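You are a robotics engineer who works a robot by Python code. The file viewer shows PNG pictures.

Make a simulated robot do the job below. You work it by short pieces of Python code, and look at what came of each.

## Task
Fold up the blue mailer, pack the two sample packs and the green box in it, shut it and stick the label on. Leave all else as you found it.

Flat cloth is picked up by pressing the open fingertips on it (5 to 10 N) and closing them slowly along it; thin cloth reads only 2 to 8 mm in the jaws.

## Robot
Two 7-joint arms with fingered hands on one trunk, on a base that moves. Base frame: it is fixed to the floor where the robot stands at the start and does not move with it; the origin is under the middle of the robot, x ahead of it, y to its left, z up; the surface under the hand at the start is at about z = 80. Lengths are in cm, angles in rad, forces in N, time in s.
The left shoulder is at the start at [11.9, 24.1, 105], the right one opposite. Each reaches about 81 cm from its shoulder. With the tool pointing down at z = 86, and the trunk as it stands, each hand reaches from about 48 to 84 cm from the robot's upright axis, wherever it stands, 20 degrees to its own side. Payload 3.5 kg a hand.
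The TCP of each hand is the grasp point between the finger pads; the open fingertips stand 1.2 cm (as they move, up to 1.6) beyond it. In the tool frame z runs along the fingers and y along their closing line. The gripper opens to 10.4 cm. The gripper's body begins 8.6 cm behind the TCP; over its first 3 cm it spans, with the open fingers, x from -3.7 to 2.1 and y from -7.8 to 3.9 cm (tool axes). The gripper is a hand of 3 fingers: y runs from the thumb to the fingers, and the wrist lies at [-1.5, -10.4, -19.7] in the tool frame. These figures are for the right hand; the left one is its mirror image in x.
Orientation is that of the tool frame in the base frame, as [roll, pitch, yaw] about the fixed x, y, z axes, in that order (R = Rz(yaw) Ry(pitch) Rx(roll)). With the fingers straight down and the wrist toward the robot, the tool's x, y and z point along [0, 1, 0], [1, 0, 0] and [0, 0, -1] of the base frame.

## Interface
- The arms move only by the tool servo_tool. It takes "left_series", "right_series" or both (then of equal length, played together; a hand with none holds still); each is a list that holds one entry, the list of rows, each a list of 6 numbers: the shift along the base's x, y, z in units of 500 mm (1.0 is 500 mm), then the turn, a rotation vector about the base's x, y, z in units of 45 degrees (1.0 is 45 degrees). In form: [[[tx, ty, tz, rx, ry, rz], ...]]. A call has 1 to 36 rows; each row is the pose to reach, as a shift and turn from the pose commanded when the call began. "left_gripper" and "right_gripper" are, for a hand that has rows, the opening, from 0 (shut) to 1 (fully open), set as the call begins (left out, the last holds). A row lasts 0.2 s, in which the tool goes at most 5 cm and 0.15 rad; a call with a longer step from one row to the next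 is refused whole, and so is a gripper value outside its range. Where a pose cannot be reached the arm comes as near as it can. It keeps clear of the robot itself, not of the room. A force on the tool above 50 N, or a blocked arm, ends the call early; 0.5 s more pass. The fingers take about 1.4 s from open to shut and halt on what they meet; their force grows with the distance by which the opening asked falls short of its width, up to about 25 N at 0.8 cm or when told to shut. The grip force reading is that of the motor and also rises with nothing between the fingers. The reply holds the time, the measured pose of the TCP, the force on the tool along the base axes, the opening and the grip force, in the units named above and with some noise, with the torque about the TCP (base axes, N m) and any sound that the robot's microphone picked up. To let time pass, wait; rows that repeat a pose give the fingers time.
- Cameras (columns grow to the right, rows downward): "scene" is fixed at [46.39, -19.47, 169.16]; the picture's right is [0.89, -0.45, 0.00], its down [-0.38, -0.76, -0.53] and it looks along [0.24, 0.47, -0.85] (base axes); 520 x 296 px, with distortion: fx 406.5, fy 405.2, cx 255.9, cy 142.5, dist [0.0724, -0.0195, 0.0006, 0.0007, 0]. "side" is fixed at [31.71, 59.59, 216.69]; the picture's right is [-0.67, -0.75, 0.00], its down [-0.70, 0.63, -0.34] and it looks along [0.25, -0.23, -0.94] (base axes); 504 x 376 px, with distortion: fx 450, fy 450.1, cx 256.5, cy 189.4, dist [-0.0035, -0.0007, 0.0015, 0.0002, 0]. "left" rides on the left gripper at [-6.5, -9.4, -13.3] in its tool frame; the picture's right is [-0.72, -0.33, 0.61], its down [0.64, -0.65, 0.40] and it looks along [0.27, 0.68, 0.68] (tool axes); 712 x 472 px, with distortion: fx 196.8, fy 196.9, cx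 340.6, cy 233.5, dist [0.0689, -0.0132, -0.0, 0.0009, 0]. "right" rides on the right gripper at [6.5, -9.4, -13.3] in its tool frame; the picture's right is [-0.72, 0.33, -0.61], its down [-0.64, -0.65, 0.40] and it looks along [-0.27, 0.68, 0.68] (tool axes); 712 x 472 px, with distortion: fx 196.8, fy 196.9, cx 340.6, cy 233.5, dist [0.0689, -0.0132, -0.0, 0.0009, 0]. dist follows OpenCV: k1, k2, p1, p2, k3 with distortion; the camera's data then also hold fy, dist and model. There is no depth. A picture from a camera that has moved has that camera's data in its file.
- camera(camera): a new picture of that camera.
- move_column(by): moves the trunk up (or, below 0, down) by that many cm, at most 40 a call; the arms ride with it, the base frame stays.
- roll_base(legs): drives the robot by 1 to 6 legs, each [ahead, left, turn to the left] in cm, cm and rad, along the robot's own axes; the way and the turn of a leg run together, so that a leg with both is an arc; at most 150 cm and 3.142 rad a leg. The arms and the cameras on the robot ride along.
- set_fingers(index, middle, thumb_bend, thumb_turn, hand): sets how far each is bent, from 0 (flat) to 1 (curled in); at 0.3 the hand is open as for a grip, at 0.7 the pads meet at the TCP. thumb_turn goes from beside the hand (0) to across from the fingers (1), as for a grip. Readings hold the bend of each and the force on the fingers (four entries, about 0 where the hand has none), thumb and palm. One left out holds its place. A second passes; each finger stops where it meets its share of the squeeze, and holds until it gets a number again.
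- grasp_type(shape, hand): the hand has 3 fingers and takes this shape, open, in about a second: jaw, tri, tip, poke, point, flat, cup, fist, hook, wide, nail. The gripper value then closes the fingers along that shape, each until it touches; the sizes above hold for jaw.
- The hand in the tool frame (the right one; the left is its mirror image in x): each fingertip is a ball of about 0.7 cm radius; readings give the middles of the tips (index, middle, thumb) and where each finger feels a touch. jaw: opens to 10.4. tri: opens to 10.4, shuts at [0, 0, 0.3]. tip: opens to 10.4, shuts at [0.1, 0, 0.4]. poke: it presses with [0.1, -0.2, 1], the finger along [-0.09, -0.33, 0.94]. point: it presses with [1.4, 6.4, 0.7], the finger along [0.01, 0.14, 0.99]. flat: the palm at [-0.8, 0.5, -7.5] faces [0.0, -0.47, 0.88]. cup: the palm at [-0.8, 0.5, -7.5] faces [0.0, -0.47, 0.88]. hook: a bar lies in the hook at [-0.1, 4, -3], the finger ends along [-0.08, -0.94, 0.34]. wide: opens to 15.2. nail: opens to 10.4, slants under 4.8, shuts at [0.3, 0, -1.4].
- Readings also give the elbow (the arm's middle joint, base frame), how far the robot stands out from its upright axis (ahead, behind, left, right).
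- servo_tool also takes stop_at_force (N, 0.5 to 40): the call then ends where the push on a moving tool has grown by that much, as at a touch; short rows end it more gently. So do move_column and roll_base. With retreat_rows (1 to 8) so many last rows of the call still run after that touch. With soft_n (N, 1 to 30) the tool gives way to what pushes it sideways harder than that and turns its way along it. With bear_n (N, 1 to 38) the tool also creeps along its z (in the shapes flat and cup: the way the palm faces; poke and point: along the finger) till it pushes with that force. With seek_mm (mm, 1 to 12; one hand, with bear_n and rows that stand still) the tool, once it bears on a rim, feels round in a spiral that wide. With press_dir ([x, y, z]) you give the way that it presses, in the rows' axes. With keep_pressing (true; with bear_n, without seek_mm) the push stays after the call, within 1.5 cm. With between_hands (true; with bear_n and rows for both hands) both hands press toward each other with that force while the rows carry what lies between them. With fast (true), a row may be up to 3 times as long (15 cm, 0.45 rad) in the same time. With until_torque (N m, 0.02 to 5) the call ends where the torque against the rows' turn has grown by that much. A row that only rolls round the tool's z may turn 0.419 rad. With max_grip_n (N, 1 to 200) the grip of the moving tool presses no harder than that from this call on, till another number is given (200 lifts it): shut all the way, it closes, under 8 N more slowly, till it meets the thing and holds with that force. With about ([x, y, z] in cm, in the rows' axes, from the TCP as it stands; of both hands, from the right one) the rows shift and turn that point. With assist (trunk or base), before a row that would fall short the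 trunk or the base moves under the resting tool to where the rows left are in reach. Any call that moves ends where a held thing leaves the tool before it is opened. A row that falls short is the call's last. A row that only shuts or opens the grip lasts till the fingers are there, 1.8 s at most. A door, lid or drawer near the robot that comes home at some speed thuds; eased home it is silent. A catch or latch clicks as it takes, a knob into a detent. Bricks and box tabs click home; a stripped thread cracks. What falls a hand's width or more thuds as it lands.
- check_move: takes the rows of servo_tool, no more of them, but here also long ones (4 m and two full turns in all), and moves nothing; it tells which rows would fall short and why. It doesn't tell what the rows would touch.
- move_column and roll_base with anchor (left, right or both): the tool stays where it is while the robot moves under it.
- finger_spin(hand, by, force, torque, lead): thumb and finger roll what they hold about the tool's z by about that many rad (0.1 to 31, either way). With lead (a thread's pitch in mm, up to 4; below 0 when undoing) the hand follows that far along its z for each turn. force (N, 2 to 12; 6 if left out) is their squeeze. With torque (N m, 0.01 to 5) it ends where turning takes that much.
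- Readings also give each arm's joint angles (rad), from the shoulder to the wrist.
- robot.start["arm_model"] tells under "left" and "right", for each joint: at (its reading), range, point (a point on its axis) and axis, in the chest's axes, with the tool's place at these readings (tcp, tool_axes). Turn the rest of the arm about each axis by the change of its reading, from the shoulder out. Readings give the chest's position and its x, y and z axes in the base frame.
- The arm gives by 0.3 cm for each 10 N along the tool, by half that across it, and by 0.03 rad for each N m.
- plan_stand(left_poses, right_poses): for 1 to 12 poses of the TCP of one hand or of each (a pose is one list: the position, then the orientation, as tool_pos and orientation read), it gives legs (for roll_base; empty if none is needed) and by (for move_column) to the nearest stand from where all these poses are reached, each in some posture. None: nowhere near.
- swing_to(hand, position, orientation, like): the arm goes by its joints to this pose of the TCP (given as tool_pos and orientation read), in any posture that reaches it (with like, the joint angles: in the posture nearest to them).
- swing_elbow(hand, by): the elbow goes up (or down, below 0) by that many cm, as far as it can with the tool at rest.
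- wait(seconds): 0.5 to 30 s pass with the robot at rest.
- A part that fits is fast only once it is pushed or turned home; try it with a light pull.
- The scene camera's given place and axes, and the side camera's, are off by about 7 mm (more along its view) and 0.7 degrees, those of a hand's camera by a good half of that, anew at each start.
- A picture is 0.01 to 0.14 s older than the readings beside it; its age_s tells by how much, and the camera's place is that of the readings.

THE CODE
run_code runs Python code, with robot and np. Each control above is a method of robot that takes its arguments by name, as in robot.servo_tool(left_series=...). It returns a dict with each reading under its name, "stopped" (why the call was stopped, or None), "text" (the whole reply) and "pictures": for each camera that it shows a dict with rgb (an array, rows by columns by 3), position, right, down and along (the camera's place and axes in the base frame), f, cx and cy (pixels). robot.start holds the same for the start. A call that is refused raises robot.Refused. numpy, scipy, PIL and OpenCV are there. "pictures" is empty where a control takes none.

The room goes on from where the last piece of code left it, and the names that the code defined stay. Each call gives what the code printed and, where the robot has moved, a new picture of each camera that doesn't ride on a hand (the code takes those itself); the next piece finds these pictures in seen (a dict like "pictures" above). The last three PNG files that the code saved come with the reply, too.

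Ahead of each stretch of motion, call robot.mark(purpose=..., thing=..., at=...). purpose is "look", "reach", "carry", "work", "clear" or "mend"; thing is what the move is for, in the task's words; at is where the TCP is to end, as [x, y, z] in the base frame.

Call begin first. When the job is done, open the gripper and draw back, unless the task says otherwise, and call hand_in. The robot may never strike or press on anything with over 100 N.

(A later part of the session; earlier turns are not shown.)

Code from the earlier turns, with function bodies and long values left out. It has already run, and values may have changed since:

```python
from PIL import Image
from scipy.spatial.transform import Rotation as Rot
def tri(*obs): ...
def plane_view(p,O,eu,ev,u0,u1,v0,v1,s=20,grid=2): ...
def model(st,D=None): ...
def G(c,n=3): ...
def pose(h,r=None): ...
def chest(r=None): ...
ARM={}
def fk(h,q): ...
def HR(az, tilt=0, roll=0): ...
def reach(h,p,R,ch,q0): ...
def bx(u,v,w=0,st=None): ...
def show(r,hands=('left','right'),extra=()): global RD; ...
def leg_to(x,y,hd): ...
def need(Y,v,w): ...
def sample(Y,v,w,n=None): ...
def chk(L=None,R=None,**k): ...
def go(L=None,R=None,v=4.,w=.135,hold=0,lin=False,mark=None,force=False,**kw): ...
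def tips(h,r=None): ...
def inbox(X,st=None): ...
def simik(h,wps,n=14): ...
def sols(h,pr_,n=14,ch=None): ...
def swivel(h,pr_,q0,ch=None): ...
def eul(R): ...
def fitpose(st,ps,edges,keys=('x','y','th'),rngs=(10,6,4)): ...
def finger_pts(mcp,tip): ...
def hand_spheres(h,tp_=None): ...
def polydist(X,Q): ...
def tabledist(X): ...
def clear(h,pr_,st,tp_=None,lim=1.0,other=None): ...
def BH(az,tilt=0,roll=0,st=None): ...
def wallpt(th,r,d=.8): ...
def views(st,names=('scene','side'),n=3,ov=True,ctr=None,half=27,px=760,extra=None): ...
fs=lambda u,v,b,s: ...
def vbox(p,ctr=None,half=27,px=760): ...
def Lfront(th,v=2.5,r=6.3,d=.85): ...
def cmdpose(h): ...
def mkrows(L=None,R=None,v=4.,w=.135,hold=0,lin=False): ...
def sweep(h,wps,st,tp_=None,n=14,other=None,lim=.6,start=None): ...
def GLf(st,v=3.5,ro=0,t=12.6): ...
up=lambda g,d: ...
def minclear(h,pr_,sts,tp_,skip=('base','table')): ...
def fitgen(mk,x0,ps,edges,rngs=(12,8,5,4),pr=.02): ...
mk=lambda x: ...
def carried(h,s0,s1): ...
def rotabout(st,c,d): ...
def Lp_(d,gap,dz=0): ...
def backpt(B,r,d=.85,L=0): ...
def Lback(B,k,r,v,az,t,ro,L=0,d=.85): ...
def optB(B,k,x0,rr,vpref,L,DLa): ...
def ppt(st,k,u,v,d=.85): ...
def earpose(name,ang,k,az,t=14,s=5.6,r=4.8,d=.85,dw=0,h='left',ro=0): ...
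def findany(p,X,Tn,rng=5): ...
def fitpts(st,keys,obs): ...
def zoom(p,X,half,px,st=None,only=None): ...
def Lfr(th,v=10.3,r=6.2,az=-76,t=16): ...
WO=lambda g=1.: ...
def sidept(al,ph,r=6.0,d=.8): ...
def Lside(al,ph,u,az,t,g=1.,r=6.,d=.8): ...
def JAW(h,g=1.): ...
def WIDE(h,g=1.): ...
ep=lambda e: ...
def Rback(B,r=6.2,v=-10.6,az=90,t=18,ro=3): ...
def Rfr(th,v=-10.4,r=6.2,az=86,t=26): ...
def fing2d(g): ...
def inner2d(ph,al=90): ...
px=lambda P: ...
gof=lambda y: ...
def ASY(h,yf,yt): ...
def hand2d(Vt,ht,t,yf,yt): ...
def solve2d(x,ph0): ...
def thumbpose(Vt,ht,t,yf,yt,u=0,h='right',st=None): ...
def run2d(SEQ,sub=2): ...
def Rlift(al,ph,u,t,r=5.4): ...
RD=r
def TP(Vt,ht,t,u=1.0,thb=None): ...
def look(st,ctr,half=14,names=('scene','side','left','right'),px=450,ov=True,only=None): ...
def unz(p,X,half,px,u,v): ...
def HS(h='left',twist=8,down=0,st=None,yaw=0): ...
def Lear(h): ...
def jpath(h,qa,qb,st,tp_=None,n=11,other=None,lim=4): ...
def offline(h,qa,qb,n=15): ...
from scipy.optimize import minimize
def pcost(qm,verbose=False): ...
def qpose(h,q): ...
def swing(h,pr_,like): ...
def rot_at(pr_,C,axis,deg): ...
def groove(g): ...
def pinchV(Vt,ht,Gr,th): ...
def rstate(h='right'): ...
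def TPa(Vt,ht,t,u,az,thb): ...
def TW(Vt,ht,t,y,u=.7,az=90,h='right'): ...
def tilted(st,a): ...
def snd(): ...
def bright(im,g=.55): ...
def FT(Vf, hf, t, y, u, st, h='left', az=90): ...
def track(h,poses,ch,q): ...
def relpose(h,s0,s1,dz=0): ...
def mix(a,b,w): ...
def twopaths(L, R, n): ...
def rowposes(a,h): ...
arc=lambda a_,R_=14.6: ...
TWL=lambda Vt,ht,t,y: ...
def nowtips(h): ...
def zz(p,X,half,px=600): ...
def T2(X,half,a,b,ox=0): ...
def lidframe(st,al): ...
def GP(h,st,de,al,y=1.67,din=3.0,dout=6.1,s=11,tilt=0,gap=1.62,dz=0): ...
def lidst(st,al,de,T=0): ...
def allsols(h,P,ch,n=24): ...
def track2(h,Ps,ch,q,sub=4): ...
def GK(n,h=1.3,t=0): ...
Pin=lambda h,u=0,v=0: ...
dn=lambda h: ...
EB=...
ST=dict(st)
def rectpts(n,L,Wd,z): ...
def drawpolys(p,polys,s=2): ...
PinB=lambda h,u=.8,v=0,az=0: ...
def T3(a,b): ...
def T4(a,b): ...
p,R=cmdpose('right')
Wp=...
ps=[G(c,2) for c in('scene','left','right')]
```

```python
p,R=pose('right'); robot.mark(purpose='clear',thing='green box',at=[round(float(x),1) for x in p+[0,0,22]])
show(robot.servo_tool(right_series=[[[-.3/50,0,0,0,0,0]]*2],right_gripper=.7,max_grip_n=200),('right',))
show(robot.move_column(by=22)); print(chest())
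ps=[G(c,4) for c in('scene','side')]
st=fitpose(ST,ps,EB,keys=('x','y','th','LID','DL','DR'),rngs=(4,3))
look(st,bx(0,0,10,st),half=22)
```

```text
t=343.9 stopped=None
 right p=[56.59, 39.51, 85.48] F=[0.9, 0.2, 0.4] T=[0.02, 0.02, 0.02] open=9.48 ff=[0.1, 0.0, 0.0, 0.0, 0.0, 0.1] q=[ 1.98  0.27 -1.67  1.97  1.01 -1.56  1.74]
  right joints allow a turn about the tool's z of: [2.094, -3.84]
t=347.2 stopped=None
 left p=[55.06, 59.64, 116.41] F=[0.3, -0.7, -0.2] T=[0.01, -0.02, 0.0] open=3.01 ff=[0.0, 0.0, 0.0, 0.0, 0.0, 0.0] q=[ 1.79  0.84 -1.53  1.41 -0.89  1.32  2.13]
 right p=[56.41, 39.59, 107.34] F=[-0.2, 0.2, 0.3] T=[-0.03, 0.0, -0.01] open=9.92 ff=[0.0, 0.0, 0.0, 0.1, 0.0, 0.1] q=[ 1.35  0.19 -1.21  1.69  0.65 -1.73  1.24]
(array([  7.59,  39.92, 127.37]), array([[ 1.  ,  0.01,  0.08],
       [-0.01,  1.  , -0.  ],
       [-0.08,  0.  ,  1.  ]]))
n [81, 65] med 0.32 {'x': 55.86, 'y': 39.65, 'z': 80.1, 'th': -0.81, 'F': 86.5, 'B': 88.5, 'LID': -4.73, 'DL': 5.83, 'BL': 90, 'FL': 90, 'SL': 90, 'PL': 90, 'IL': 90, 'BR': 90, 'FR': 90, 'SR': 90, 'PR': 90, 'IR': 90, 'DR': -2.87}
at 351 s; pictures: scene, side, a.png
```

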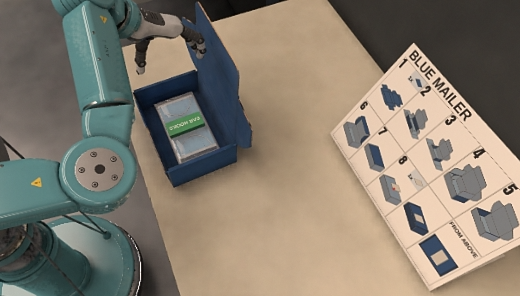

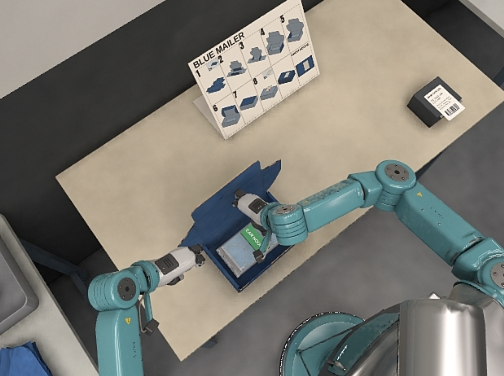

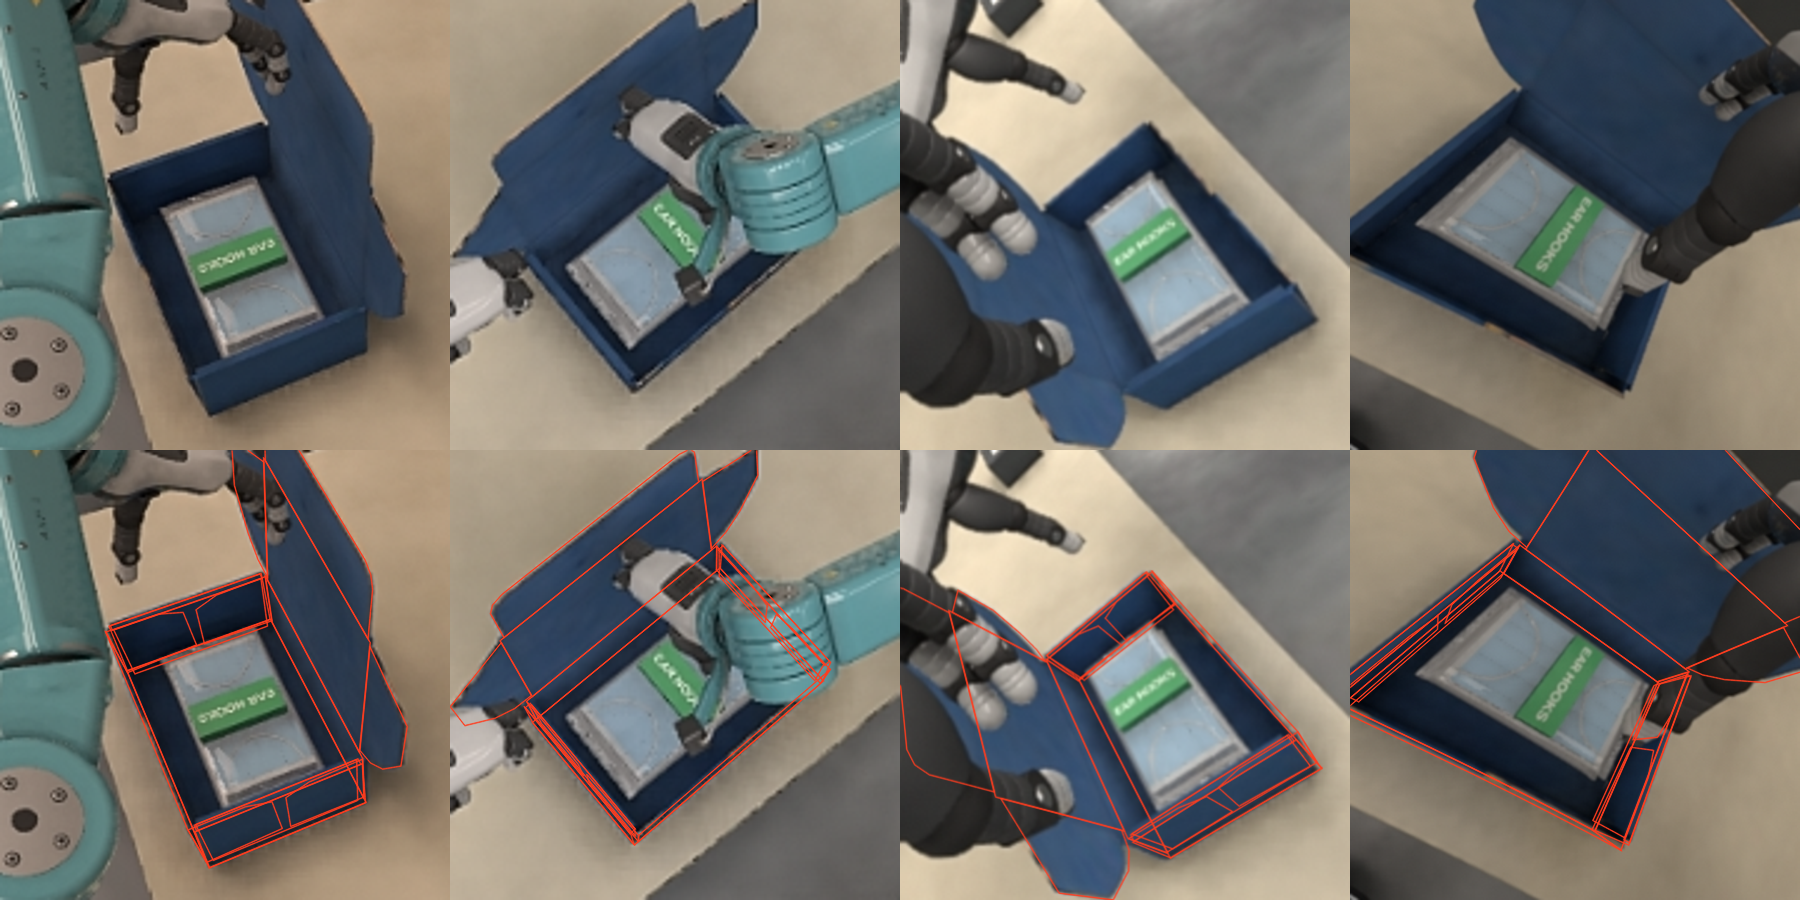

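```python
ST=dict(st); ch0=chest()
al0=ST['B']+ST['LID']-90; print('al',al0)
SEQG=[(0,al0,8),(30,al0,8),(60,-3,10),(92,0,12),(92,25,12),(92,50,12)]
for dx in(4,7,10):
    ch=(ch0[0]+[dx,0,0],ch0[1])
    for h,q0 in(('right',[1.6,.4,-1.4,.9,1.9,-1.6,-1.9]),('left',[1.6,.4,-1.4,.9,1.9,-1.6,-1.9])):
        Ps=[GP(h,ST,de,al,tilt=tl) for de,al,tl in SEQG]; o,Q=track2(h,Ps,ch,np.array(q0)); print(dx,h,o,Q[0],Q[3],Q[-1])
ps=[G(c,5) for c in('scene','side','left','right')]
W,T_=model(ST); ims=[]
for k,p,sv in(('DR',ps[0],-1),('DL',ps[3],1),('DL',ps[2],1),('DR',ps[2],-1)):
    M=T_[k]; O=(M@np.array([8.21+7.65,sv*11.7,0,1]))[:3]; ims.append(plane_view(p,O,M[:3,1]*sv,M[:3,0],-2,9,-2,18,s=40,grid=1))
Image.fromarray(np.hstack(ims)).save('a.png')
```

```text
al -6.230000000000004
4 right ['X2', 'X123', 'X126', 'X139', 'X143', 'X138'] [ 1.5  0.2 -1.3  0.5  1.8 -1.8 -2.1] [ 3.  -0.4 -0.6  0.   2.  -1.9 -3. ] [ 3.  -0.4 -0.6  0.   1.7 -2.  -3. ]
4 left ['X3', 'X70', 'X124', 'X143', 'X136', 'X135'] [ 1.5  0.2 -1.3  0.5  1.8 -1.8 -2.1] [ 3.  -0.4 -1.   0.   1.6 -2.  -3. ] [ 3.  -0.4 -0.7  0.   1.6 -2.  -3. ]
7 right ['0.28(j6)', '0.38(j6)', '0.73(j4)', '0.42(j4)', '0.22(j4)', '0.26(j4)'] [ 1.5  0.3 -1.4  0.6  2.  -1.7 -2. ] [ 1.   0.8 -1.2  2.1  0.7 -1.   0.5] [ 0.1  0.7 -1.   2.  -1.5 -0.7  1.3]
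7 left ['0.26(j6)', '0.36(j6)', '0.74(j6)', '0.43(j4)', '0.23(j4)', '0.27(j4)'] [ 1.5  0.3 -1.4  0.6  2.  -1.7 -2. ] [ 1.   0.8 -1.2  2.1  0.7 -1.   0.5] [ 0.1  0.7 -1.   2.  -1.5 -0.7  1.3]
10 right ['0.36(j6)', '0.45(j6)', '0.60(j4)', '0.30(j4)', '0.14(j4)', '0.19(j4)'] [ 1.4  0.4 -1.4  1.   2.  -1.6 -1.8] [ 1.   0.8 -1.2  2.2  0.6 -1.1  0.5] [ 0.   0.8 -1.1  2.1 -1.5 -0.7  1.3]
10 left ['0.35(j6)', '0.44(j6)', '0.61(j4)', '0.31(j4)', '0.15(j4)', '0.19(j4)'] [ 1.4  0.4 -1.4  1.   2.  -1.7 -1.9] [ 1.   0.8 -1.2  2.2  0.6 -1.1  0.5] [ 0.   0.8 -1.   2.  -1.5 -0.7  1.3]
at 356 s; pictures: none, as the robot has not moved
```

```python
print([i.shape for i in ims]); Image.fromarray(np.vstack([np.hstack(ims[:2]),np.hstack(ims[2:])])).save('flaps.png')
```

```text
[(440, 800, 3), (440, 800, 3), (440, 800, 3), (440, 800, 3)]
at 356 s; pictures: flaps.png
```

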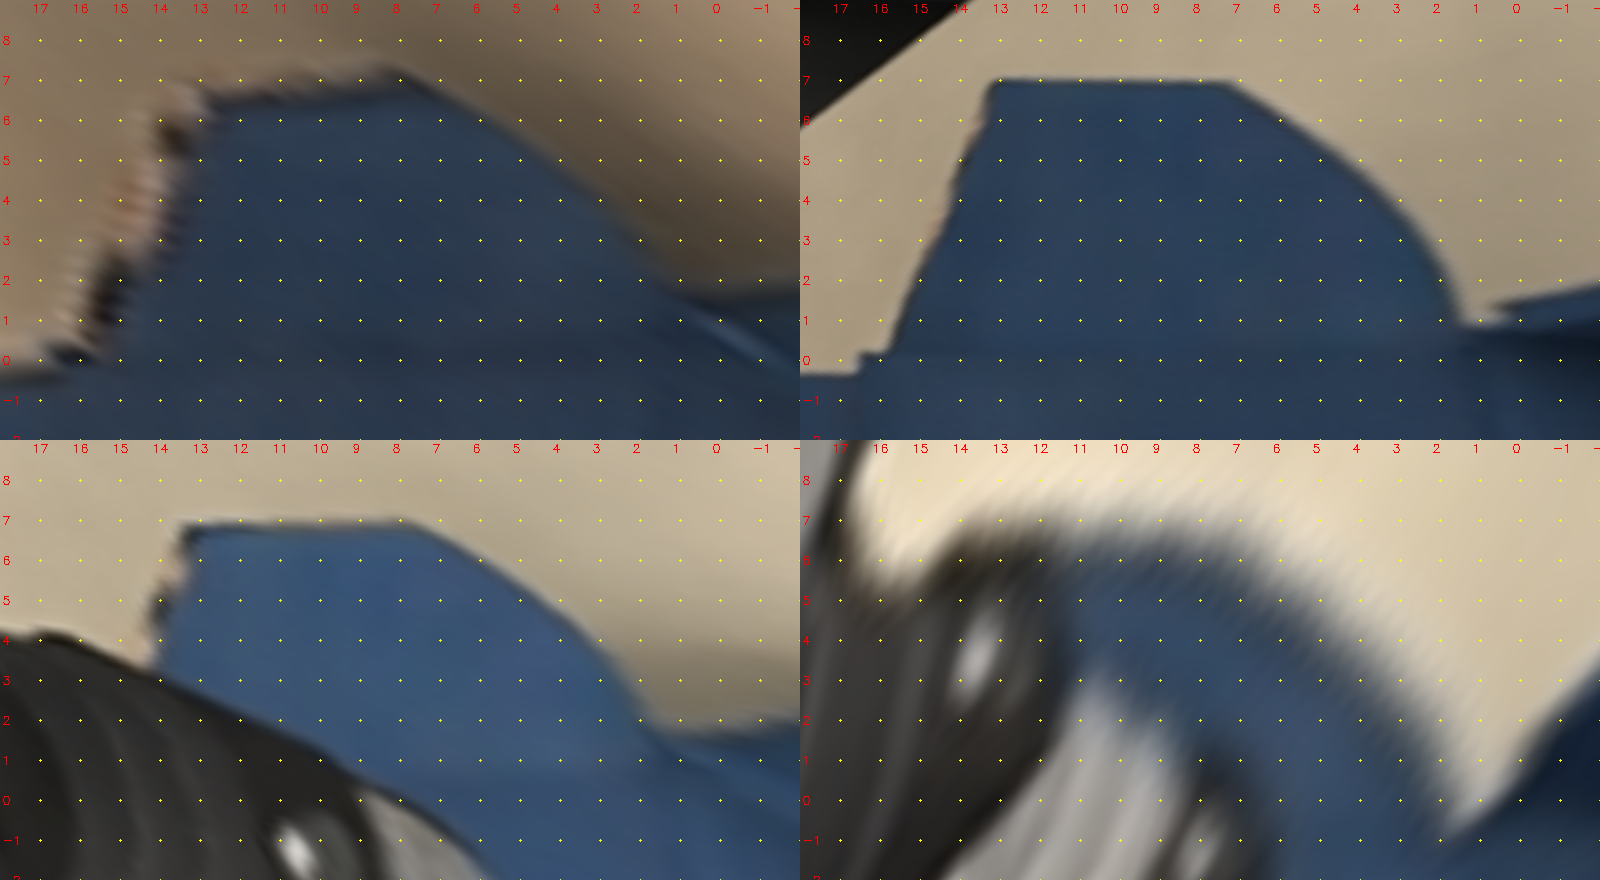

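```python
DX=8.
def GPh(h,de,al,tilt,dz=0,out=0,dx=0,st=None,**k):
    st=st or ST; p,R=GP(h,st,de,al,tilt=tilt,dz=dz,**k); sv=1 if h=='left' else -1; return p+out*sv*(bx(0,1,0,st)-bx(0,0,0,st))-[dx,0,0],R
PreR=GPh('right',0,al0,8,dz=8,out=2,dx=DX); PreL=GPh('left',0,al0,8,dz=8,out=2,dx=DX)
ch=chest(); qa=np.array(RD['left_joint angles']); qb,e,m_,_=reach('left',*PreL,ch,[1.5,.3,-1.4,.8,2,-1.7,-2.]); print(qb,e,m_)
nm,C_,r_=hand_spheres('left',WIDE('left',.3)); W_,_=model(ST)
def pcost2(qm,qa,qb,verbose=False):
    Q=[qa*(1-s)+qm*s for s in np.linspace(0,1,7)]+[qm*(1-s)+qb*s for s in np.linspace(0,1,7)[1:]]
    F=[fk('left',q) for q in Q]; P=np.array([ch[0]+ch[1]@f[0] for f in F]); Rs=[ch[1]@f[1] for f in F]
    L=np.linalg.norm(np.diff(P,axis=0),axis=1).sum(); T=sum(Rot.from_matrix(Rs[i+1]@Rs[i].T).magnitude() for i in range(12))
    X=np.concatenate([P[i]+C_@Rs[i].T for i in range(1,12)]); rr=np.tile(r_,11)
    d=np.min([polydist(X,W_[k])-rr for k in('LID','T','DL','SL')],axis=0)
    pen=(np.maximum(0,5-d)**2).sum()+200*(np.maximum(0,.25-np.minimum(qm-ARM['left']['lo'],ARM['left']['hi']-qm))**2).sum()
    if verbose: print('len',L,'turn',T,'min clear',d.min(),'pen',pen)
    return L+15*T+pen+1.5*np.sum((qm-(qa+qb)/2)**2)
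q0=(qa+qb)/2; pcost2(q0,qa,qb,1); print(offline('left',qa,qb))
res=minimize(pcost2,q0,args=(qa,qb),method='Powell',options=dict(maxfev=900,xtol=.03,ftol=2e-3)); qm=res.x; print(qm); pcost2(qm,qa,qb,1)
jpath('left',qa,qm,ST,WIDE('left',.3),n=5); jpath('left',qm,qb,ST,WIDE('left',.3),n=6)
Rw=[(np.array([55.5,30,107.5]),HR(55,3)),PreR]; chk(R=Rw); sweep('right',Rw,ST,WIDE('right',.33),lim=2); simik('right',Rw)
```

```text
[ 1.61  0.35 -1.48  0.7   2.07 -1.84 -1.95] 4.9291002276966463e-05 0.17002313902784083
len 86.9400593652366 turn 4.474175622133601 min clear 3.339665004998233 pen 4.734530165875293
(np.float64(31.41530196367424), np.float64(1.1506745073306632))
[ 2.16  0.68 -2.32  1.69  1.56 -0.51 -0.54]
len 60.71991128874476 turn 3.639483900398599 min clear 4.839344150088994 pen 0.0838686207238446
0.0 tcp [ 55.  60. 117.] box [-1. 20. 36.] z [ 0.  -0.1 -1. ] wrist [ 56.  72. 135.] elb [ 32.  84. 131.] {}
0.2 tcp [ 58.  49. 123.] box [ 2.  9. 43.] z [ 0.3 -0.6 -0.8] wrist [ 56.  68. 133.] elb [ 32.  84. 132.] {}
0.5 tcp [ 65.  47. 126.] box [ 9.  7. 46.] z [ 0.6 -0.5 -0.5] wrist [ 55.  66. 131.] elb [ 33.  83. 134.] {}
0.8 tcp [ 70.  53. 119.] box [14. 13. 39.] z [ 0.8 -0.1 -0.6] wrist [ 54.  65. 129.] elb [ 33.  82. 136.] {}
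1.0 tcp [ 64.  62. 108.] box [ 8. 22. 28.] z [ 0.5  0.3 -0.8] wrist [ 53.  65. 127.] elb [ 32.  81. 137.] {}
max off line 18.817056425211103
0.0 tcp [ 64.  62. 108.] box [ 8. 22. 28.] z [ 0.5  0.3 -0.8] wrist [ 53.  65. 127.] elb [ 32.  81. 137.] {}
0.2 tcp [ 66.  63. 109.] box [10. 23. 29.] z [ 0.5  0.4 -0.8] wrist [ 56.  63. 129.] elb [ 34.  79. 136.] {}
0.4 tcp [ 66.  63. 109.] box [10. 23. 29.] z [ 0.4  0.5 -0.8] wrist [ 59.  62. 130.] elb [ 36.  77. 134.] {}
0.6 tcp [ 65.  62. 108.] box [ 9. 22. 28.] z [ 0.3  0.4 -0.8] wrist [ 62.  62. 130.] elb [ 38.  75. 132.] {}
0.8 tcp [ 62.  60. 107.] box [ 6. 21. 27.] z [ 0.2  0.3 -0.9] wrist [ 64.  63. 129.] elb [ 39.  73. 129.] {}
1.0 tcp [ 58.  58. 107.] box [ 2. 19. 27.] z [ 0. -0. -1.] wrist [ 66.  64. 127.] elb [ 39.  71. 126.] {}
max off line 2.703567449840713
20 rows: every row is in reach
right fingertips at the last pose, as now bent (base frame): [[52.9, 24.7, 106.6], [54.1, 25.9, 106.5], [61.9, 16.7, 107.0]]
sweep right {}
right end q [ 1.61  0.37 -1.48  0.75  2.08 -1.82 -1.92] err 0.0 elbow [ 38.47   7.35 126.37] wrist [ 65.5   14.59 126.92]
at 358 s; pictures: scene, side
```

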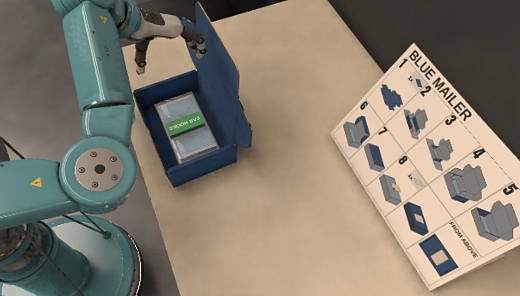

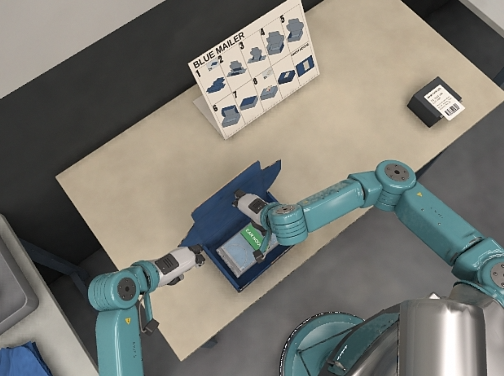

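```python
import inspect
ps=look(ST,bx(4,0,10,ST),half=24)
```

```text
at 362 s; pictures: a.png
```

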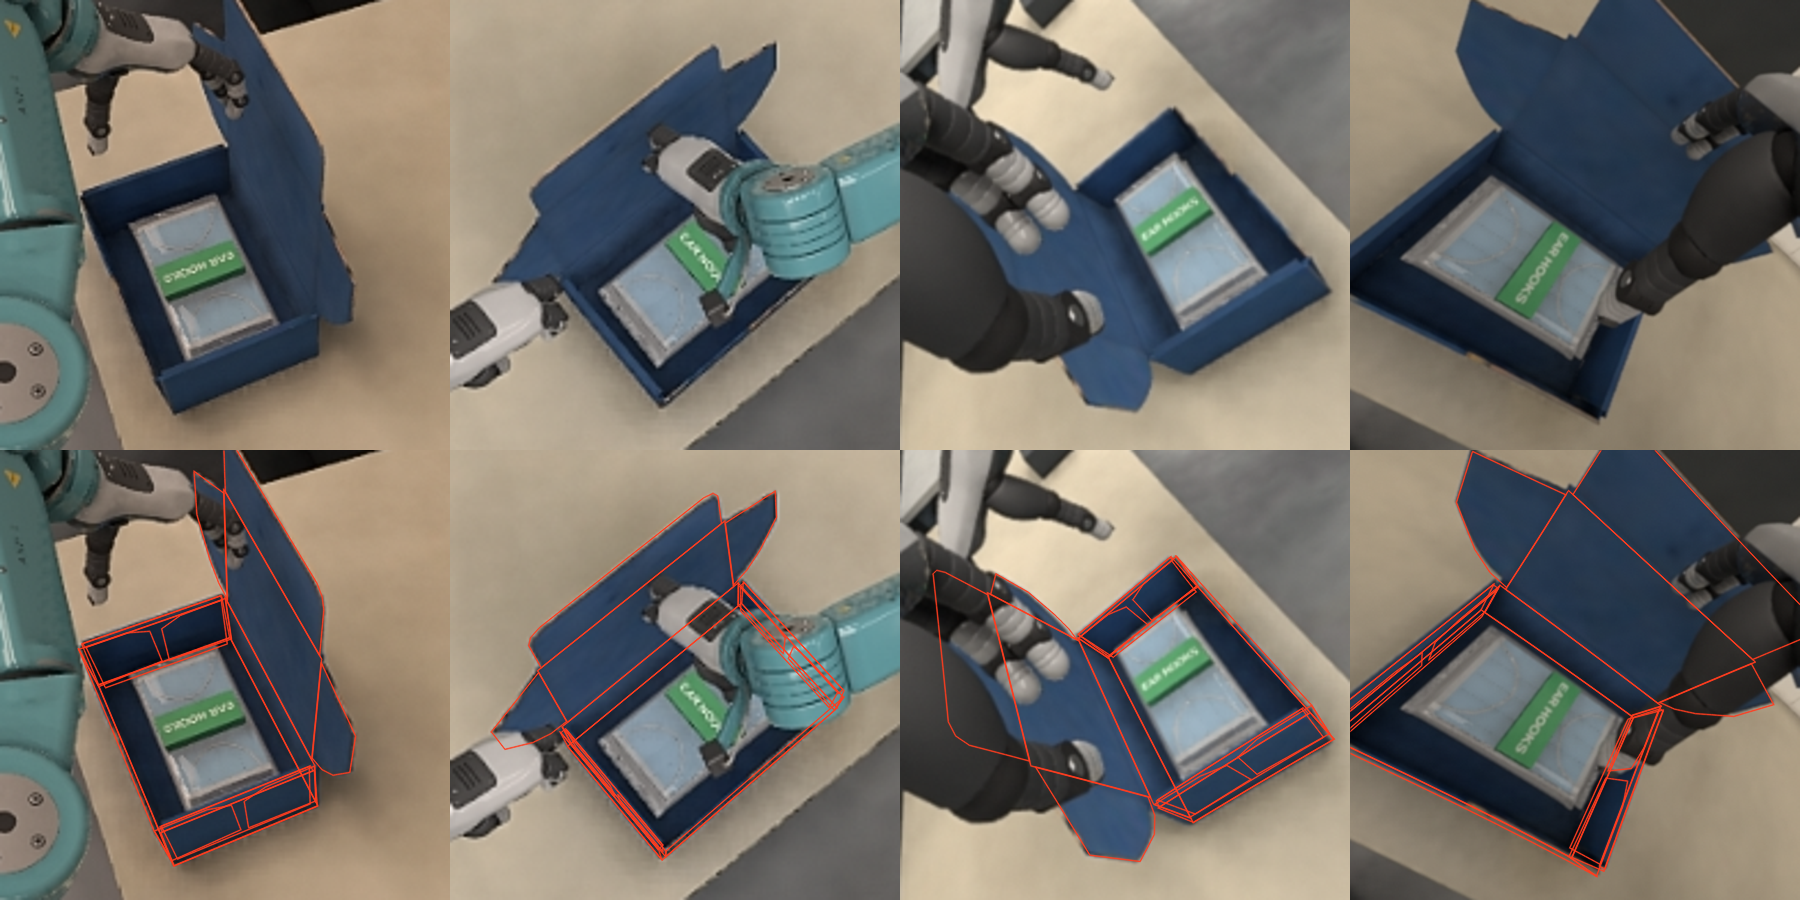

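```python
sweep('right',Rw,ST,WIDE('right',.5),lim=1.5)
r=go(R=Rw,right_gripper=.33,mark=('reach','right dust flap of the mailer'))
qm=np.array([2.16,.68,-2.32,1.69,1.56,-.51,-.54]); qb=np.array([1.61,.35,-1.48,.7,2.07,-1.84,-1.95])
qa=np.array(RD['left_joint angles'])
jpath('left',qa,qm,ST,other=pose('right'))
jpath('left',qm,qb,ST,other=pose('right'))
```

```text
sweep right {}
t=368.9 stopped=None
 right p=[57.72, 21.03, 106.88] F=[-0.2, -0.1, -0.3] T=[-0.03, 0.02, 0.0] open=4.97 ff=[0.0, 0.1, 0.1, 0.0, 0.0, 0.1] q=[ 1.48  0.34 -1.08  0.76  1.76 -1.96 -1.86]
  right joints allow a turn about the tool's z of: [4.712, -0.349]
0.0 tcp [ 55.  60. 117.] box [-1. 20. 36.] z [ 0.  -0.1 -1. ] wrist [ 56.  72. 135.] elb [ 32.  84. 130.] {}
0.1 tcp [ 56.  54. 119.] box [-0. 15. 39.] z [ 0.1 -0.3 -0.9] wrist [ 56.  70. 135.] elb [ 32.  84. 131.] {}
0.2 tcp [ 57.  50. 122.] box [ 1. 10. 42.] z [ 0.2 -0.5 -0.8] wrist [ 56.  69. 134.] elb [ 32.  84. 132.] {}
0.3 tcp [ 59.  47. 124.] box [ 3.  8. 44.] z [ 0.4 -0.6 -0.7] wrist [ 56.  68. 133.] elb [ 33.  83. 132.] {}
0.4 tcp [ 62.  46. 126.] box [ 6.  7. 46.] z [ 0.5 -0.6 -0.6] wrist [ 55.  67. 132.] elb [ 33.  83. 133.] {}
0.5 tcp [ 65.  47. 126.] box [ 9.  7. 46.] z [ 0.6 -0.5 -0.5] wrist [ 55.  66. 131.] elb [ 33.  83. 134.] {}
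0.6 tcp [ 68.  48. 124.] box [12.  9. 44.] z [ 0.7 -0.4 -0.5] wrist [ 55.  65. 130.] elb [ 33.  82. 134.] {}
0.7 tcp [ 70.  51. 121.] box [14. 11. 41.] z [ 0.8 -0.2 -0.6] wrist [ 54.  65. 129.] elb [ 33.  82. 135.] {}
0.8 tcp [ 70.  54. 117.] box [14. 15. 37.] z [ 0.7 -0.  -0.7] wrist [ 54.  65. 129.] elb [ 33.  82. 136.] {}
0.9 tcp [ 68.  58. 112.] box [12. 18. 32.] z [ 0.7  0.2 -0.7] wrist [ 53.  65. 128.] elb [ 33.  81. 137.] {'T:index': 3.8}
1.0 tcp [ 64.  61. 108.] box [ 8. 22. 28.] z [ 0.5  0.3 -0.8] wrist [ 53.  65. 127.] elb [ 33.  81. 137.] {}
max off line 18.92908467773325
0.0 tcp [ 64.  61. 108.] box [ 8. 22. 28.] z [ 0.5  0.3 -0.8] wrist [ 53.  65. 127.] elb [ 33.  81. 137.] {}
0.1 tcp [ 66.  62. 108.] box [ 9. 23. 28.] z [ 0.5  0.4 -0.8] wrist [ 55.  64. 128.] elb [ 34.  80. 137.] {}
0.2 tcp [ 66.  63. 109.] box [10. 23. 28.] z [ 0.5  0.4 -0.8] wrist [ 56.  63. 129.] elb [ 35.  79. 136.] {}
0.3 tcp [ 67.  63. 109.] box [10. 23. 28.] z [ 0.5  0.5 -0.8] wrist [ 58.  63. 129.] elb [ 35.  78. 135.] {}
0.4 tcp [ 66.  63. 108.] box [10. 23. 28.] z [ 0.4  0.5 -0.8] wrist [ 59.  62. 130.] elb [ 36.  77. 134.] {}
0.5 tcp [ 66.  63. 108.] box [10. 23. 28.] z [ 0.4  0.5 -0.8] wrist [ 61.  62. 130.] elb [ 37.  76. 133.] {}
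0.6 tcp [ 65.  62. 108.] box [ 9. 22. 28.] z [ 0.3  0.4 -0.8] wrist [ 62.  62. 130.] elb [ 38.  75. 131.] {}
0.7 tcp [ 63.  61. 107.] box [ 7. 22. 27.] z [ 0.3  0.3 -0.9] wrist [ 63.  62. 130.] elb [ 38.  74. 130.] {}
0.8 tcp [ 62.  60. 107.] box [ 6. 21. 27.] z [ 0.2  0.3 -0.9] wrist [ 65.  63. 129.] elb [ 39.  73. 129.] {}
0.9 tcp [ 60.  59. 107.] box [ 4. 20. 27.] z [ 0.1  0.1 -1. ] wrist [ 65.  64. 128.] elb [ 39.  72. 127.] {}
1.0 tcp [ 58.  58. 106.] box [ 2. 19. 26.] z [ 0.  0. -1.] wrist [ 66.  64. 126.] elb [ 39.  71. 126.] {}
max off line 2.951568814066984
at 369 s; pictures: scene, side
```

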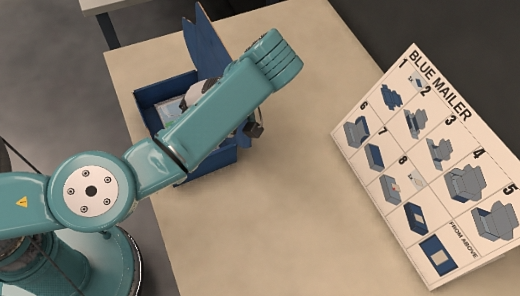

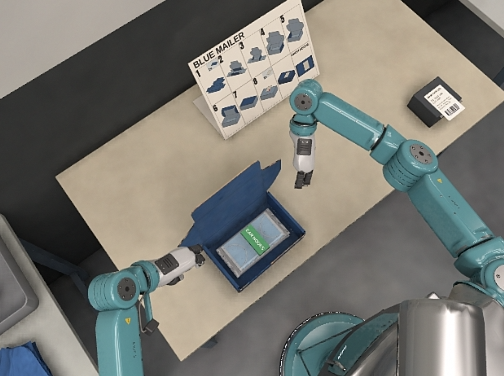

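```python
robot.mark(purpose='reach',thing='left dust flap of the mailer',at=[float(x) for x in PreL[0].round(1)])
r=swing('left',qpose('left',qm),qm)
print(RD['text'][:600])
```

```text
t=372.2 stopped=None
 left p=[64.13, 61.52, 107.92] F=[0.0, 1.5, 0.8] T=[-0.01, 0.0, 0.01] open=3.01 ff=[0.0, 0.0, 0.1, 0.1, 0.1, 0.0] q=[ 2.11  0.72 -2.23  1.69  1.52 -0.57 -0.55]
 right p=[57.75, 21.0, 106.85] F=[0.4, 0.1, -0.5] T=[0.0, 0.0, 0.01] open=4.97 ff=[0.1, 0.0, 0.0, 0.0, 0.0, 0.0] q=[ 1.5   0.35 -1.13  0.76  1.8  -1.94 -1.86]
clock: 372.2
left_tool_pos: [64.13, 61.52, 107.92]
left_orientation: [-2.844, -0.605, 0.073]
left_contact_force: [0.0, 1.5, 0.8]
left_wrist_torque: [-0.01, 0.0, 0.01]
left_opening: 3.01
left_gripper_force: 0.1
left_shape: wide
left_bend: [0.58, 0.58, 0.59, 1.0]
left_finger forces: [0.0, 0.0, 0.1, 0.1, 0.1, 0.0]
left_fingertips: [[-0.58, 2.2, 0.38], [1.14, 2.26, 0.32], [0.03, -2.25, 0.3]]
left_joint angles: [2.107, 0.719, -2.232, 1.691, 1.518, -0.569, -0.553]
left_elbow: [32.32, 81.92, 135.94]
right_tool_pos: [57.75, 21.0, 106.85]
right_orientation: [-3.12, 0.023, -2.351]
right_contact_force: [
at 372 s; pictures: scene, side
```

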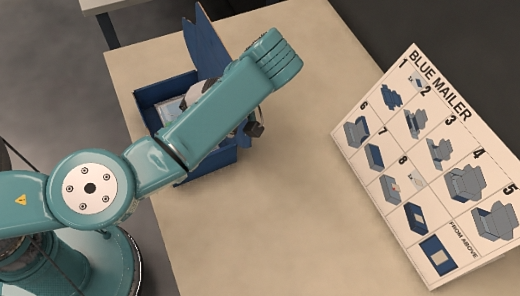

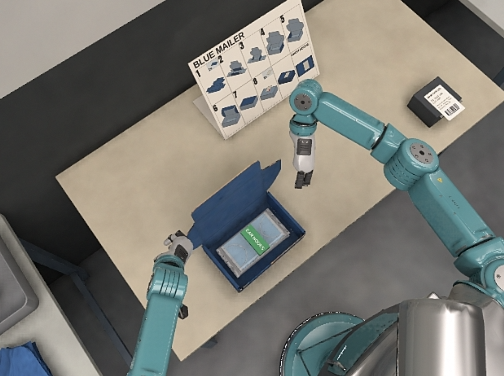

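```python
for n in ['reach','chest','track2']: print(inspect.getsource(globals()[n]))
print(ARM['left']['lo'],ARM['left']['hi'])
ch=chest(); q=np.array(RD['left_joint angles']); P=pose('left')
for dx in (0,4,8):
    c2=(ch[0]+[dx,0,0],ch[1]); q,e,m_,pts=reach('left',*P,c2,q); print(dx,q.round(2),e,m_)
print(track2('left',[P,GPh('left',5.8,al0,8,dz=8,out=2),GPh('left',5.8,al0,8)],c2,q))
print(RD['text'][600:])
```

```text
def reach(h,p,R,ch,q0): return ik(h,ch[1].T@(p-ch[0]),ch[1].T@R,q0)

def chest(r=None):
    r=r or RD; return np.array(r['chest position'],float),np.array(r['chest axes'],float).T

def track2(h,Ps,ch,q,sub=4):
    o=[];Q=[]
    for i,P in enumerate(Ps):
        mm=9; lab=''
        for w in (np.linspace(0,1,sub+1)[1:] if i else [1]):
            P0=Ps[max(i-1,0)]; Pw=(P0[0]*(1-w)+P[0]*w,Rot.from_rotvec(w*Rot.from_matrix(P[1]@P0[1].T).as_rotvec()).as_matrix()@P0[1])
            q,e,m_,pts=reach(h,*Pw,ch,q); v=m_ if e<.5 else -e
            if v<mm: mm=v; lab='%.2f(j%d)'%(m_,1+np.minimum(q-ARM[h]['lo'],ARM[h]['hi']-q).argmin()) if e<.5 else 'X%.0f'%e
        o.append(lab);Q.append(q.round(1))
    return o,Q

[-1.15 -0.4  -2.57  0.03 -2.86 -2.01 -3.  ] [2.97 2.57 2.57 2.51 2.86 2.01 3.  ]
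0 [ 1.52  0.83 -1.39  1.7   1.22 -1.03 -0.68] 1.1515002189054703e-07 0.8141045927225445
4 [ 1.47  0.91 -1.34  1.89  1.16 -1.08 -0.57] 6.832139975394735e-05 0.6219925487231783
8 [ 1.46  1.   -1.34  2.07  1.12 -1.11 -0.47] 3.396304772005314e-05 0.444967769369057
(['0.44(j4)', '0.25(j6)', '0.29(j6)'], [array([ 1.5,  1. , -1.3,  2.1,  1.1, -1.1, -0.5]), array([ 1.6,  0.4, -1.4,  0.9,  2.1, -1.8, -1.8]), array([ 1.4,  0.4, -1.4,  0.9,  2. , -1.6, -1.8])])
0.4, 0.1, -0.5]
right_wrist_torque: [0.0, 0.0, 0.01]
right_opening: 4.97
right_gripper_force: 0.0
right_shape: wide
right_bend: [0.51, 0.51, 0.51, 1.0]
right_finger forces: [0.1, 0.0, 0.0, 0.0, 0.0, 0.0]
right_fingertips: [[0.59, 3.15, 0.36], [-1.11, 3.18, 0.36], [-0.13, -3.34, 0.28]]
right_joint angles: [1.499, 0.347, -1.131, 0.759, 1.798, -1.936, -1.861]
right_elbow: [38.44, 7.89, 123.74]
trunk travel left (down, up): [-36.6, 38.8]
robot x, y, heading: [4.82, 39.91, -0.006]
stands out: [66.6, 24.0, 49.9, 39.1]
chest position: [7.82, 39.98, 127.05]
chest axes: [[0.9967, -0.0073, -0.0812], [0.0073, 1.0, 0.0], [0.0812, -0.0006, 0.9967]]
at 372 s; pictures: none, as the robot has not moved
```

```python
p,R=pose('right'); print(clear('right',(p+[8,0,0],R),ST,lim=3))
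robot.mark(purpose='reach',thing='dust flaps of the mailer',at=[float(x) for x in (p+[8,0,0]).round(1)])
r=show(robot.roll_base(legs=[[8.,0,0]],anchor='left'),extra=('robot x, y, heading','chest position'))
ps=look(ST,bx(6,0,14,ST),half=24)
```

```text
{}
t=374.3 stopped=None
 left p=[64.26, 61.31, 108.01] F=[0.8, -0.2, 0.0] T=[-0.02, -0.04, 0.0] open=3.01 ff=[0.0, 0.0, 0.1, 0.0, 0.1, 0.1] q=[ 2.2   0.89 -2.27  2.06  1.2  -0.65 -0.22]
 right p=[65.67, 20.88, 106.91] F=[-0.3, -0.7, 0.1] T=[0.0, 0.04, -0.01] open=4.97 ff=[0.0, 0.0, 0.0, 0.1, 0.0, 0.0] q=[ 1.49  0.34 -1.13  0.75  1.79 -1.93 -1.87]
  robot x, y, heading: [12.77, 39.81, -0.009]
  chest position: [15.72, 39.93, 127.45]
at 374 s; pictures: scene, side, a.png
```

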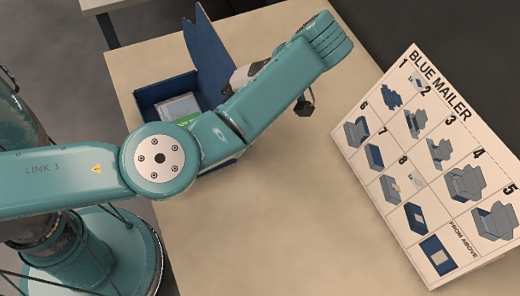

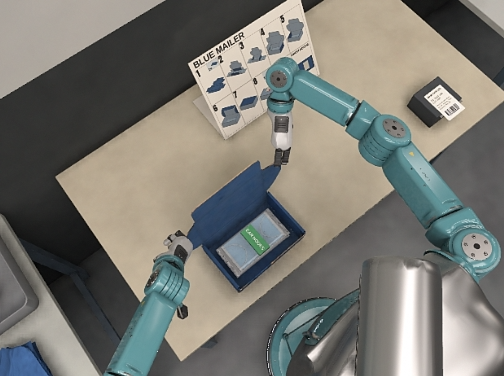

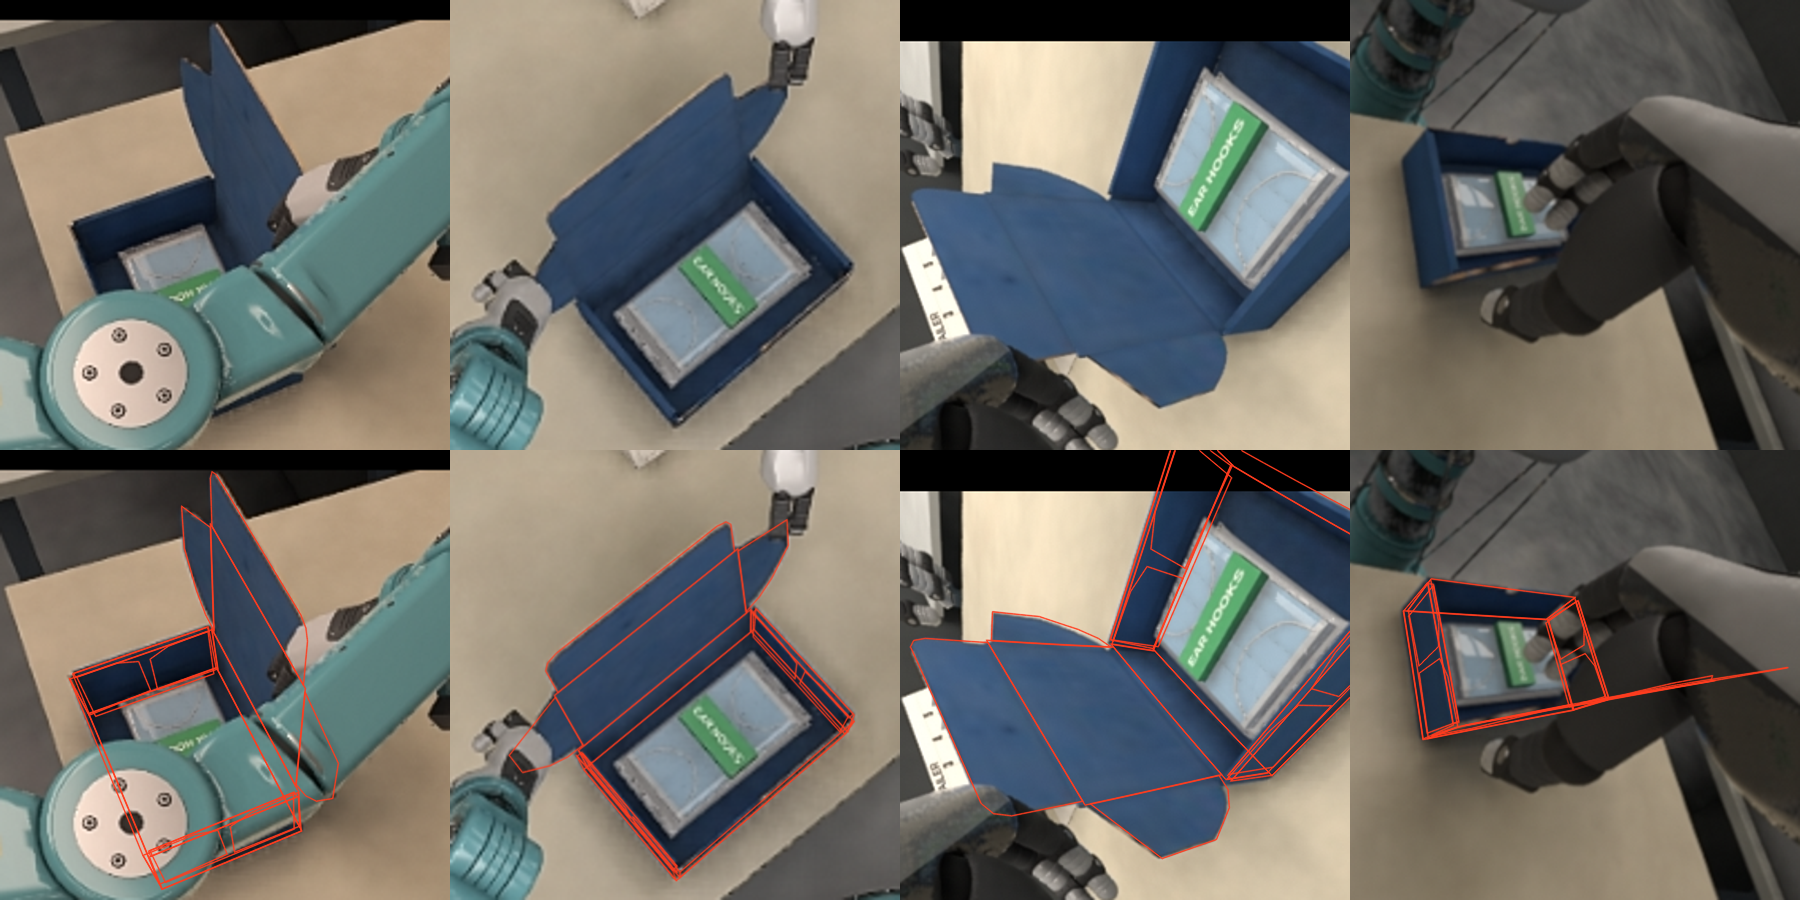

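```python
st2=fitpose(ST,ps[:3],EB,keys=('x','y','th','LID','DL','DR'),rngs=(5,4,3))
print(st2)
dL,dR=ST['DL'],ST['DR']
Lw=[GPh('left',dL,al0,8,dz=8,out=1.5),GPh('left',dL,al0,8,dz=4,out=.3),GPh('left',dL,al0,8)]
Rw=[GPh('right',dR,al0,8,dz=7,out=1.2),GPh('right',dR,al0,8,dz=4,out=.3),GPh('right',dR,al0,8)]
sweep('left',Lw,ST,WIDE('left',.33),n=25,lim=1.5); sweep('right',Rw,ST,WIDE('right',.33),n=25,lim=1.5)
chk(L=Lw,R=Rw)
for h,w in (('left',Lw),('right',Rw)):
    Ps=[pose(h)]+w+[GPh(h,de,al,t) for de,al,t in SEQG[1:]]
    print(h,track2(h,Ps,chest(),np.array(RD[h+'_joint angles'])))
for de,al,t in SEQG:
    st=lidst(ST,al,de); a,b=GPh('left',de,al,t),GPh('right',de,al,t)
    print(de,al,inbox(a[0],ST).round(1),clear('left',a,st,WIDE('left',gof(1.65)),lim=.9,other=b+(WIDE('right',gof(1.65)),)))
```

```text
n [42, 65, 63] med 0.38 {'x': 55.91, 'y': 39.65, 'z': 80.1, 'th': -0.89, 'F': 86.5, 'B': 88.5, 'LID': -4.69, 'DL': 6.51, 'BL': 90, 'FL': 90, 'SL': 90, 'PL': 90, 'IL': 90, 'BR': 90, 'FR': 90, 'SR': 90, 'PR': 90, 'IR': 90, 'DR': -4.23}
{'x': 55.91, 'y': 39.65, 'z': 80.1, 'th': -0.89, 'F': 86.5, 'B': 88.5, 'LID': -4.69, 'DL': 6.51, 'BL': 90, 'FL': 90, 'SL': 90, 'PL': 90, 'IL': 90, 'BR': 90, 'FR': 90, 'SR': 90, 'PR': 90, 'IR': 90, 'DR': -4.23}
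sweep left {'DL:middle': (1.2, np.float64(0.92)), 'DL:thumb': (0.5, np.float64(1.0))}
sweep right {'DR:middle': (1.2, np.float64(0.5)), 'DR:thumb': (0.5, np.float64(1.0))}
13 rows: every row is in reach
left fingertips at the last pose, as now bent (base frame): [[62.9, 54.8, 98.6], [64.2, 53.6, 98.6], [66.3, 57.8, 98.8]]
right fingertips at the last pose, as now bent (base frame): [[62.3, 24.6, 98.5], [63.4, 25.9, 98.5], [67.5, 20.8, 98.7]]
left (['0.45(j4)', '0.25(j6)', '0.28(j6)', '0.34(j6)', '0.45(j6)', '0.70(j4)', '0.39(j4)', '0.20(j4)', '0.24(j4)'], [array([ 1.5,  1. , -1.4,  2.1,  1.1, -1.1, -0.4]), array([ 1.6,  0.4, -1.4,  0.9,  2.1, -1.8, -1.8]), array([ 1.5,  0.4, -1.4,  0.9,  2. , -1.7, -1.8]), array([ 1.4,  0.4, -1.4,  0.9,  2. , -1.6, -1.8]), array([ 1.3,  0.6, -1.3,  1.3,  1.9, -1.4, -1.3]), array([ 1.2,  0.8, -1.2,  1.8,  1.5, -1. , -0.5]), array([ 1. ,  0.8, -1.2,  2.1,  0.7, -1. ,  0.5]), array([ 0.5,  0.9, -1.2,  2.3, -0.3, -0.9,  0.7]), array([ 0.1,  0.7, -1. ,  2. , -1.5, -0.7,  1.3])])
right (['0.19(j6)', '0.18(j6)', '0.20(j6)', '0.25(j6)', '0.38(j6)', '0.68(j4)', '0.38(j4)', '0.19(j4)', '0.23(j4)'], [array([ 1.6,  0.4, -1.5,  0.8,  2.1, -1.8, -1.9]), array([ 1.6,  0.3, -1.5,  0.7,  2.1, -1.8, -2. ]), array([ 1.5,  0.3, -1.5,  0.7,  2. , -1.8, -2. ]), array([ 1.5,  0.3, -1.5,  0.7,  2. , -1.7, -2. ]), array([ 1.3,  0.6, -1.3,  1.3,  1.9, -1.3, -1.3]), array([ 1.2,  0.8, -1.2,  1.8,  1.5, -1. , -0.5]), array([ 1. ,  0.8, -1.2,  2.1,  0.7, -1. ,  0.5]), array([ 0.5,  0.9, -1.1,  2.3, -0.3, -0.9,  0.7]), array([ 0.1,  0.7, -1. ,  2. , -1.5, -0.7,  1.3])])
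0 -6.230000000000004 [ 9.2 16.6 18.9] {'DL:middle': 0.0, 'DL:thumb': -0.4}
30 -6.230000000000004 [ 6.8 15.8 19.1] {'DL:middle': 0.0, 'DL:thumb': -0.4}
60 -3 [ 4.5 13.8 19.1] {'DL:middle': 0.1, 'DL:thumb': -0.3}
92 0 [ 3.5 11.1 18.9] {'DL:middle': 0.1, 'DL:thumb': -0.2}
92 25 [-0.8 11.1 15.7] {'DL:middle': 0.1, 'DL:thumb': -0.2}
92 50 [-3.4 11.1 11.1] {'DL:middle': 0.1, 'DL:thumb': -0.2}
at 374 s; pictures: scene, side
```

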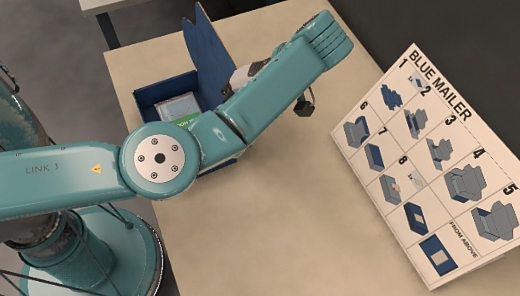

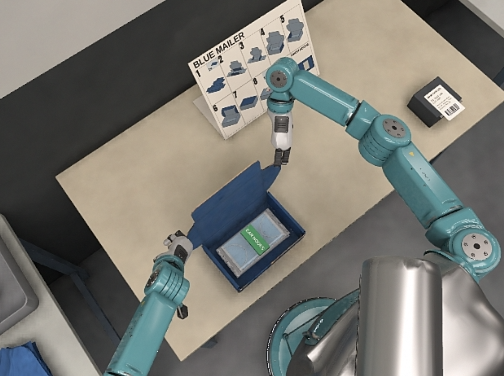

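```python
ST=st2; dL,dR=ST['DL'],ST['DR']
Lw=[GPh('left',dL,al0,8,dz=8,out=1.5),GPh('left',dL,al0,8,dz=4,out=.3),GPh('left',dL,al0,8)]
Rw=[GPh('right',dR,al0,8,dz=7,out=1.2),GPh('right',dR,al0,8,dz=4,out=.3),GPh('right',dR,al0,8)]
a=twopaths(Lw,Rw,[9,3,3])
print(robot.check_move(**a)['text'])
robot.mark(purpose='reach',thing='dust flaps of the mailer',at=[float(x) for x in Lw[-1][0].round(1)])
r=show(robot.servo_tool(**a,left_gripper=.35,right_gripper=.35))
ps=look(ST,bx(6,0,14,ST),half=24)
```

```text
left max step 1.6 cm 0.200 rad
right max step 1.5 cm 0.013 rad
every row is in reach
left fingertips at the last pose, as now bent (base frame): [[63.0, 54.7, 98.6], [64.3, 53.6, 98.6], [66.3, 57.8, 98.8]]
right fingertips at the last pose, as now bent (base frame): [[62.4, 24.5, 98.5], [63.5, 25.8, 98.5], [67.7, 20.8, 98.7]]
Traceback (most recent call last):
  File "code166", line 8, in <module>
    r=show(robot.servo_tool(**a,left_gripper=.35,right_gripper=.35))
           ~~~~~~~~~~~~~~~~^^^^^^^^^^^^^^^^^^^^^^^^^^^^^^^^^^^^^^^^
Refused: row 1 steps farther than a row can; nothing moved
at 374 s; pictures: scene, side
```

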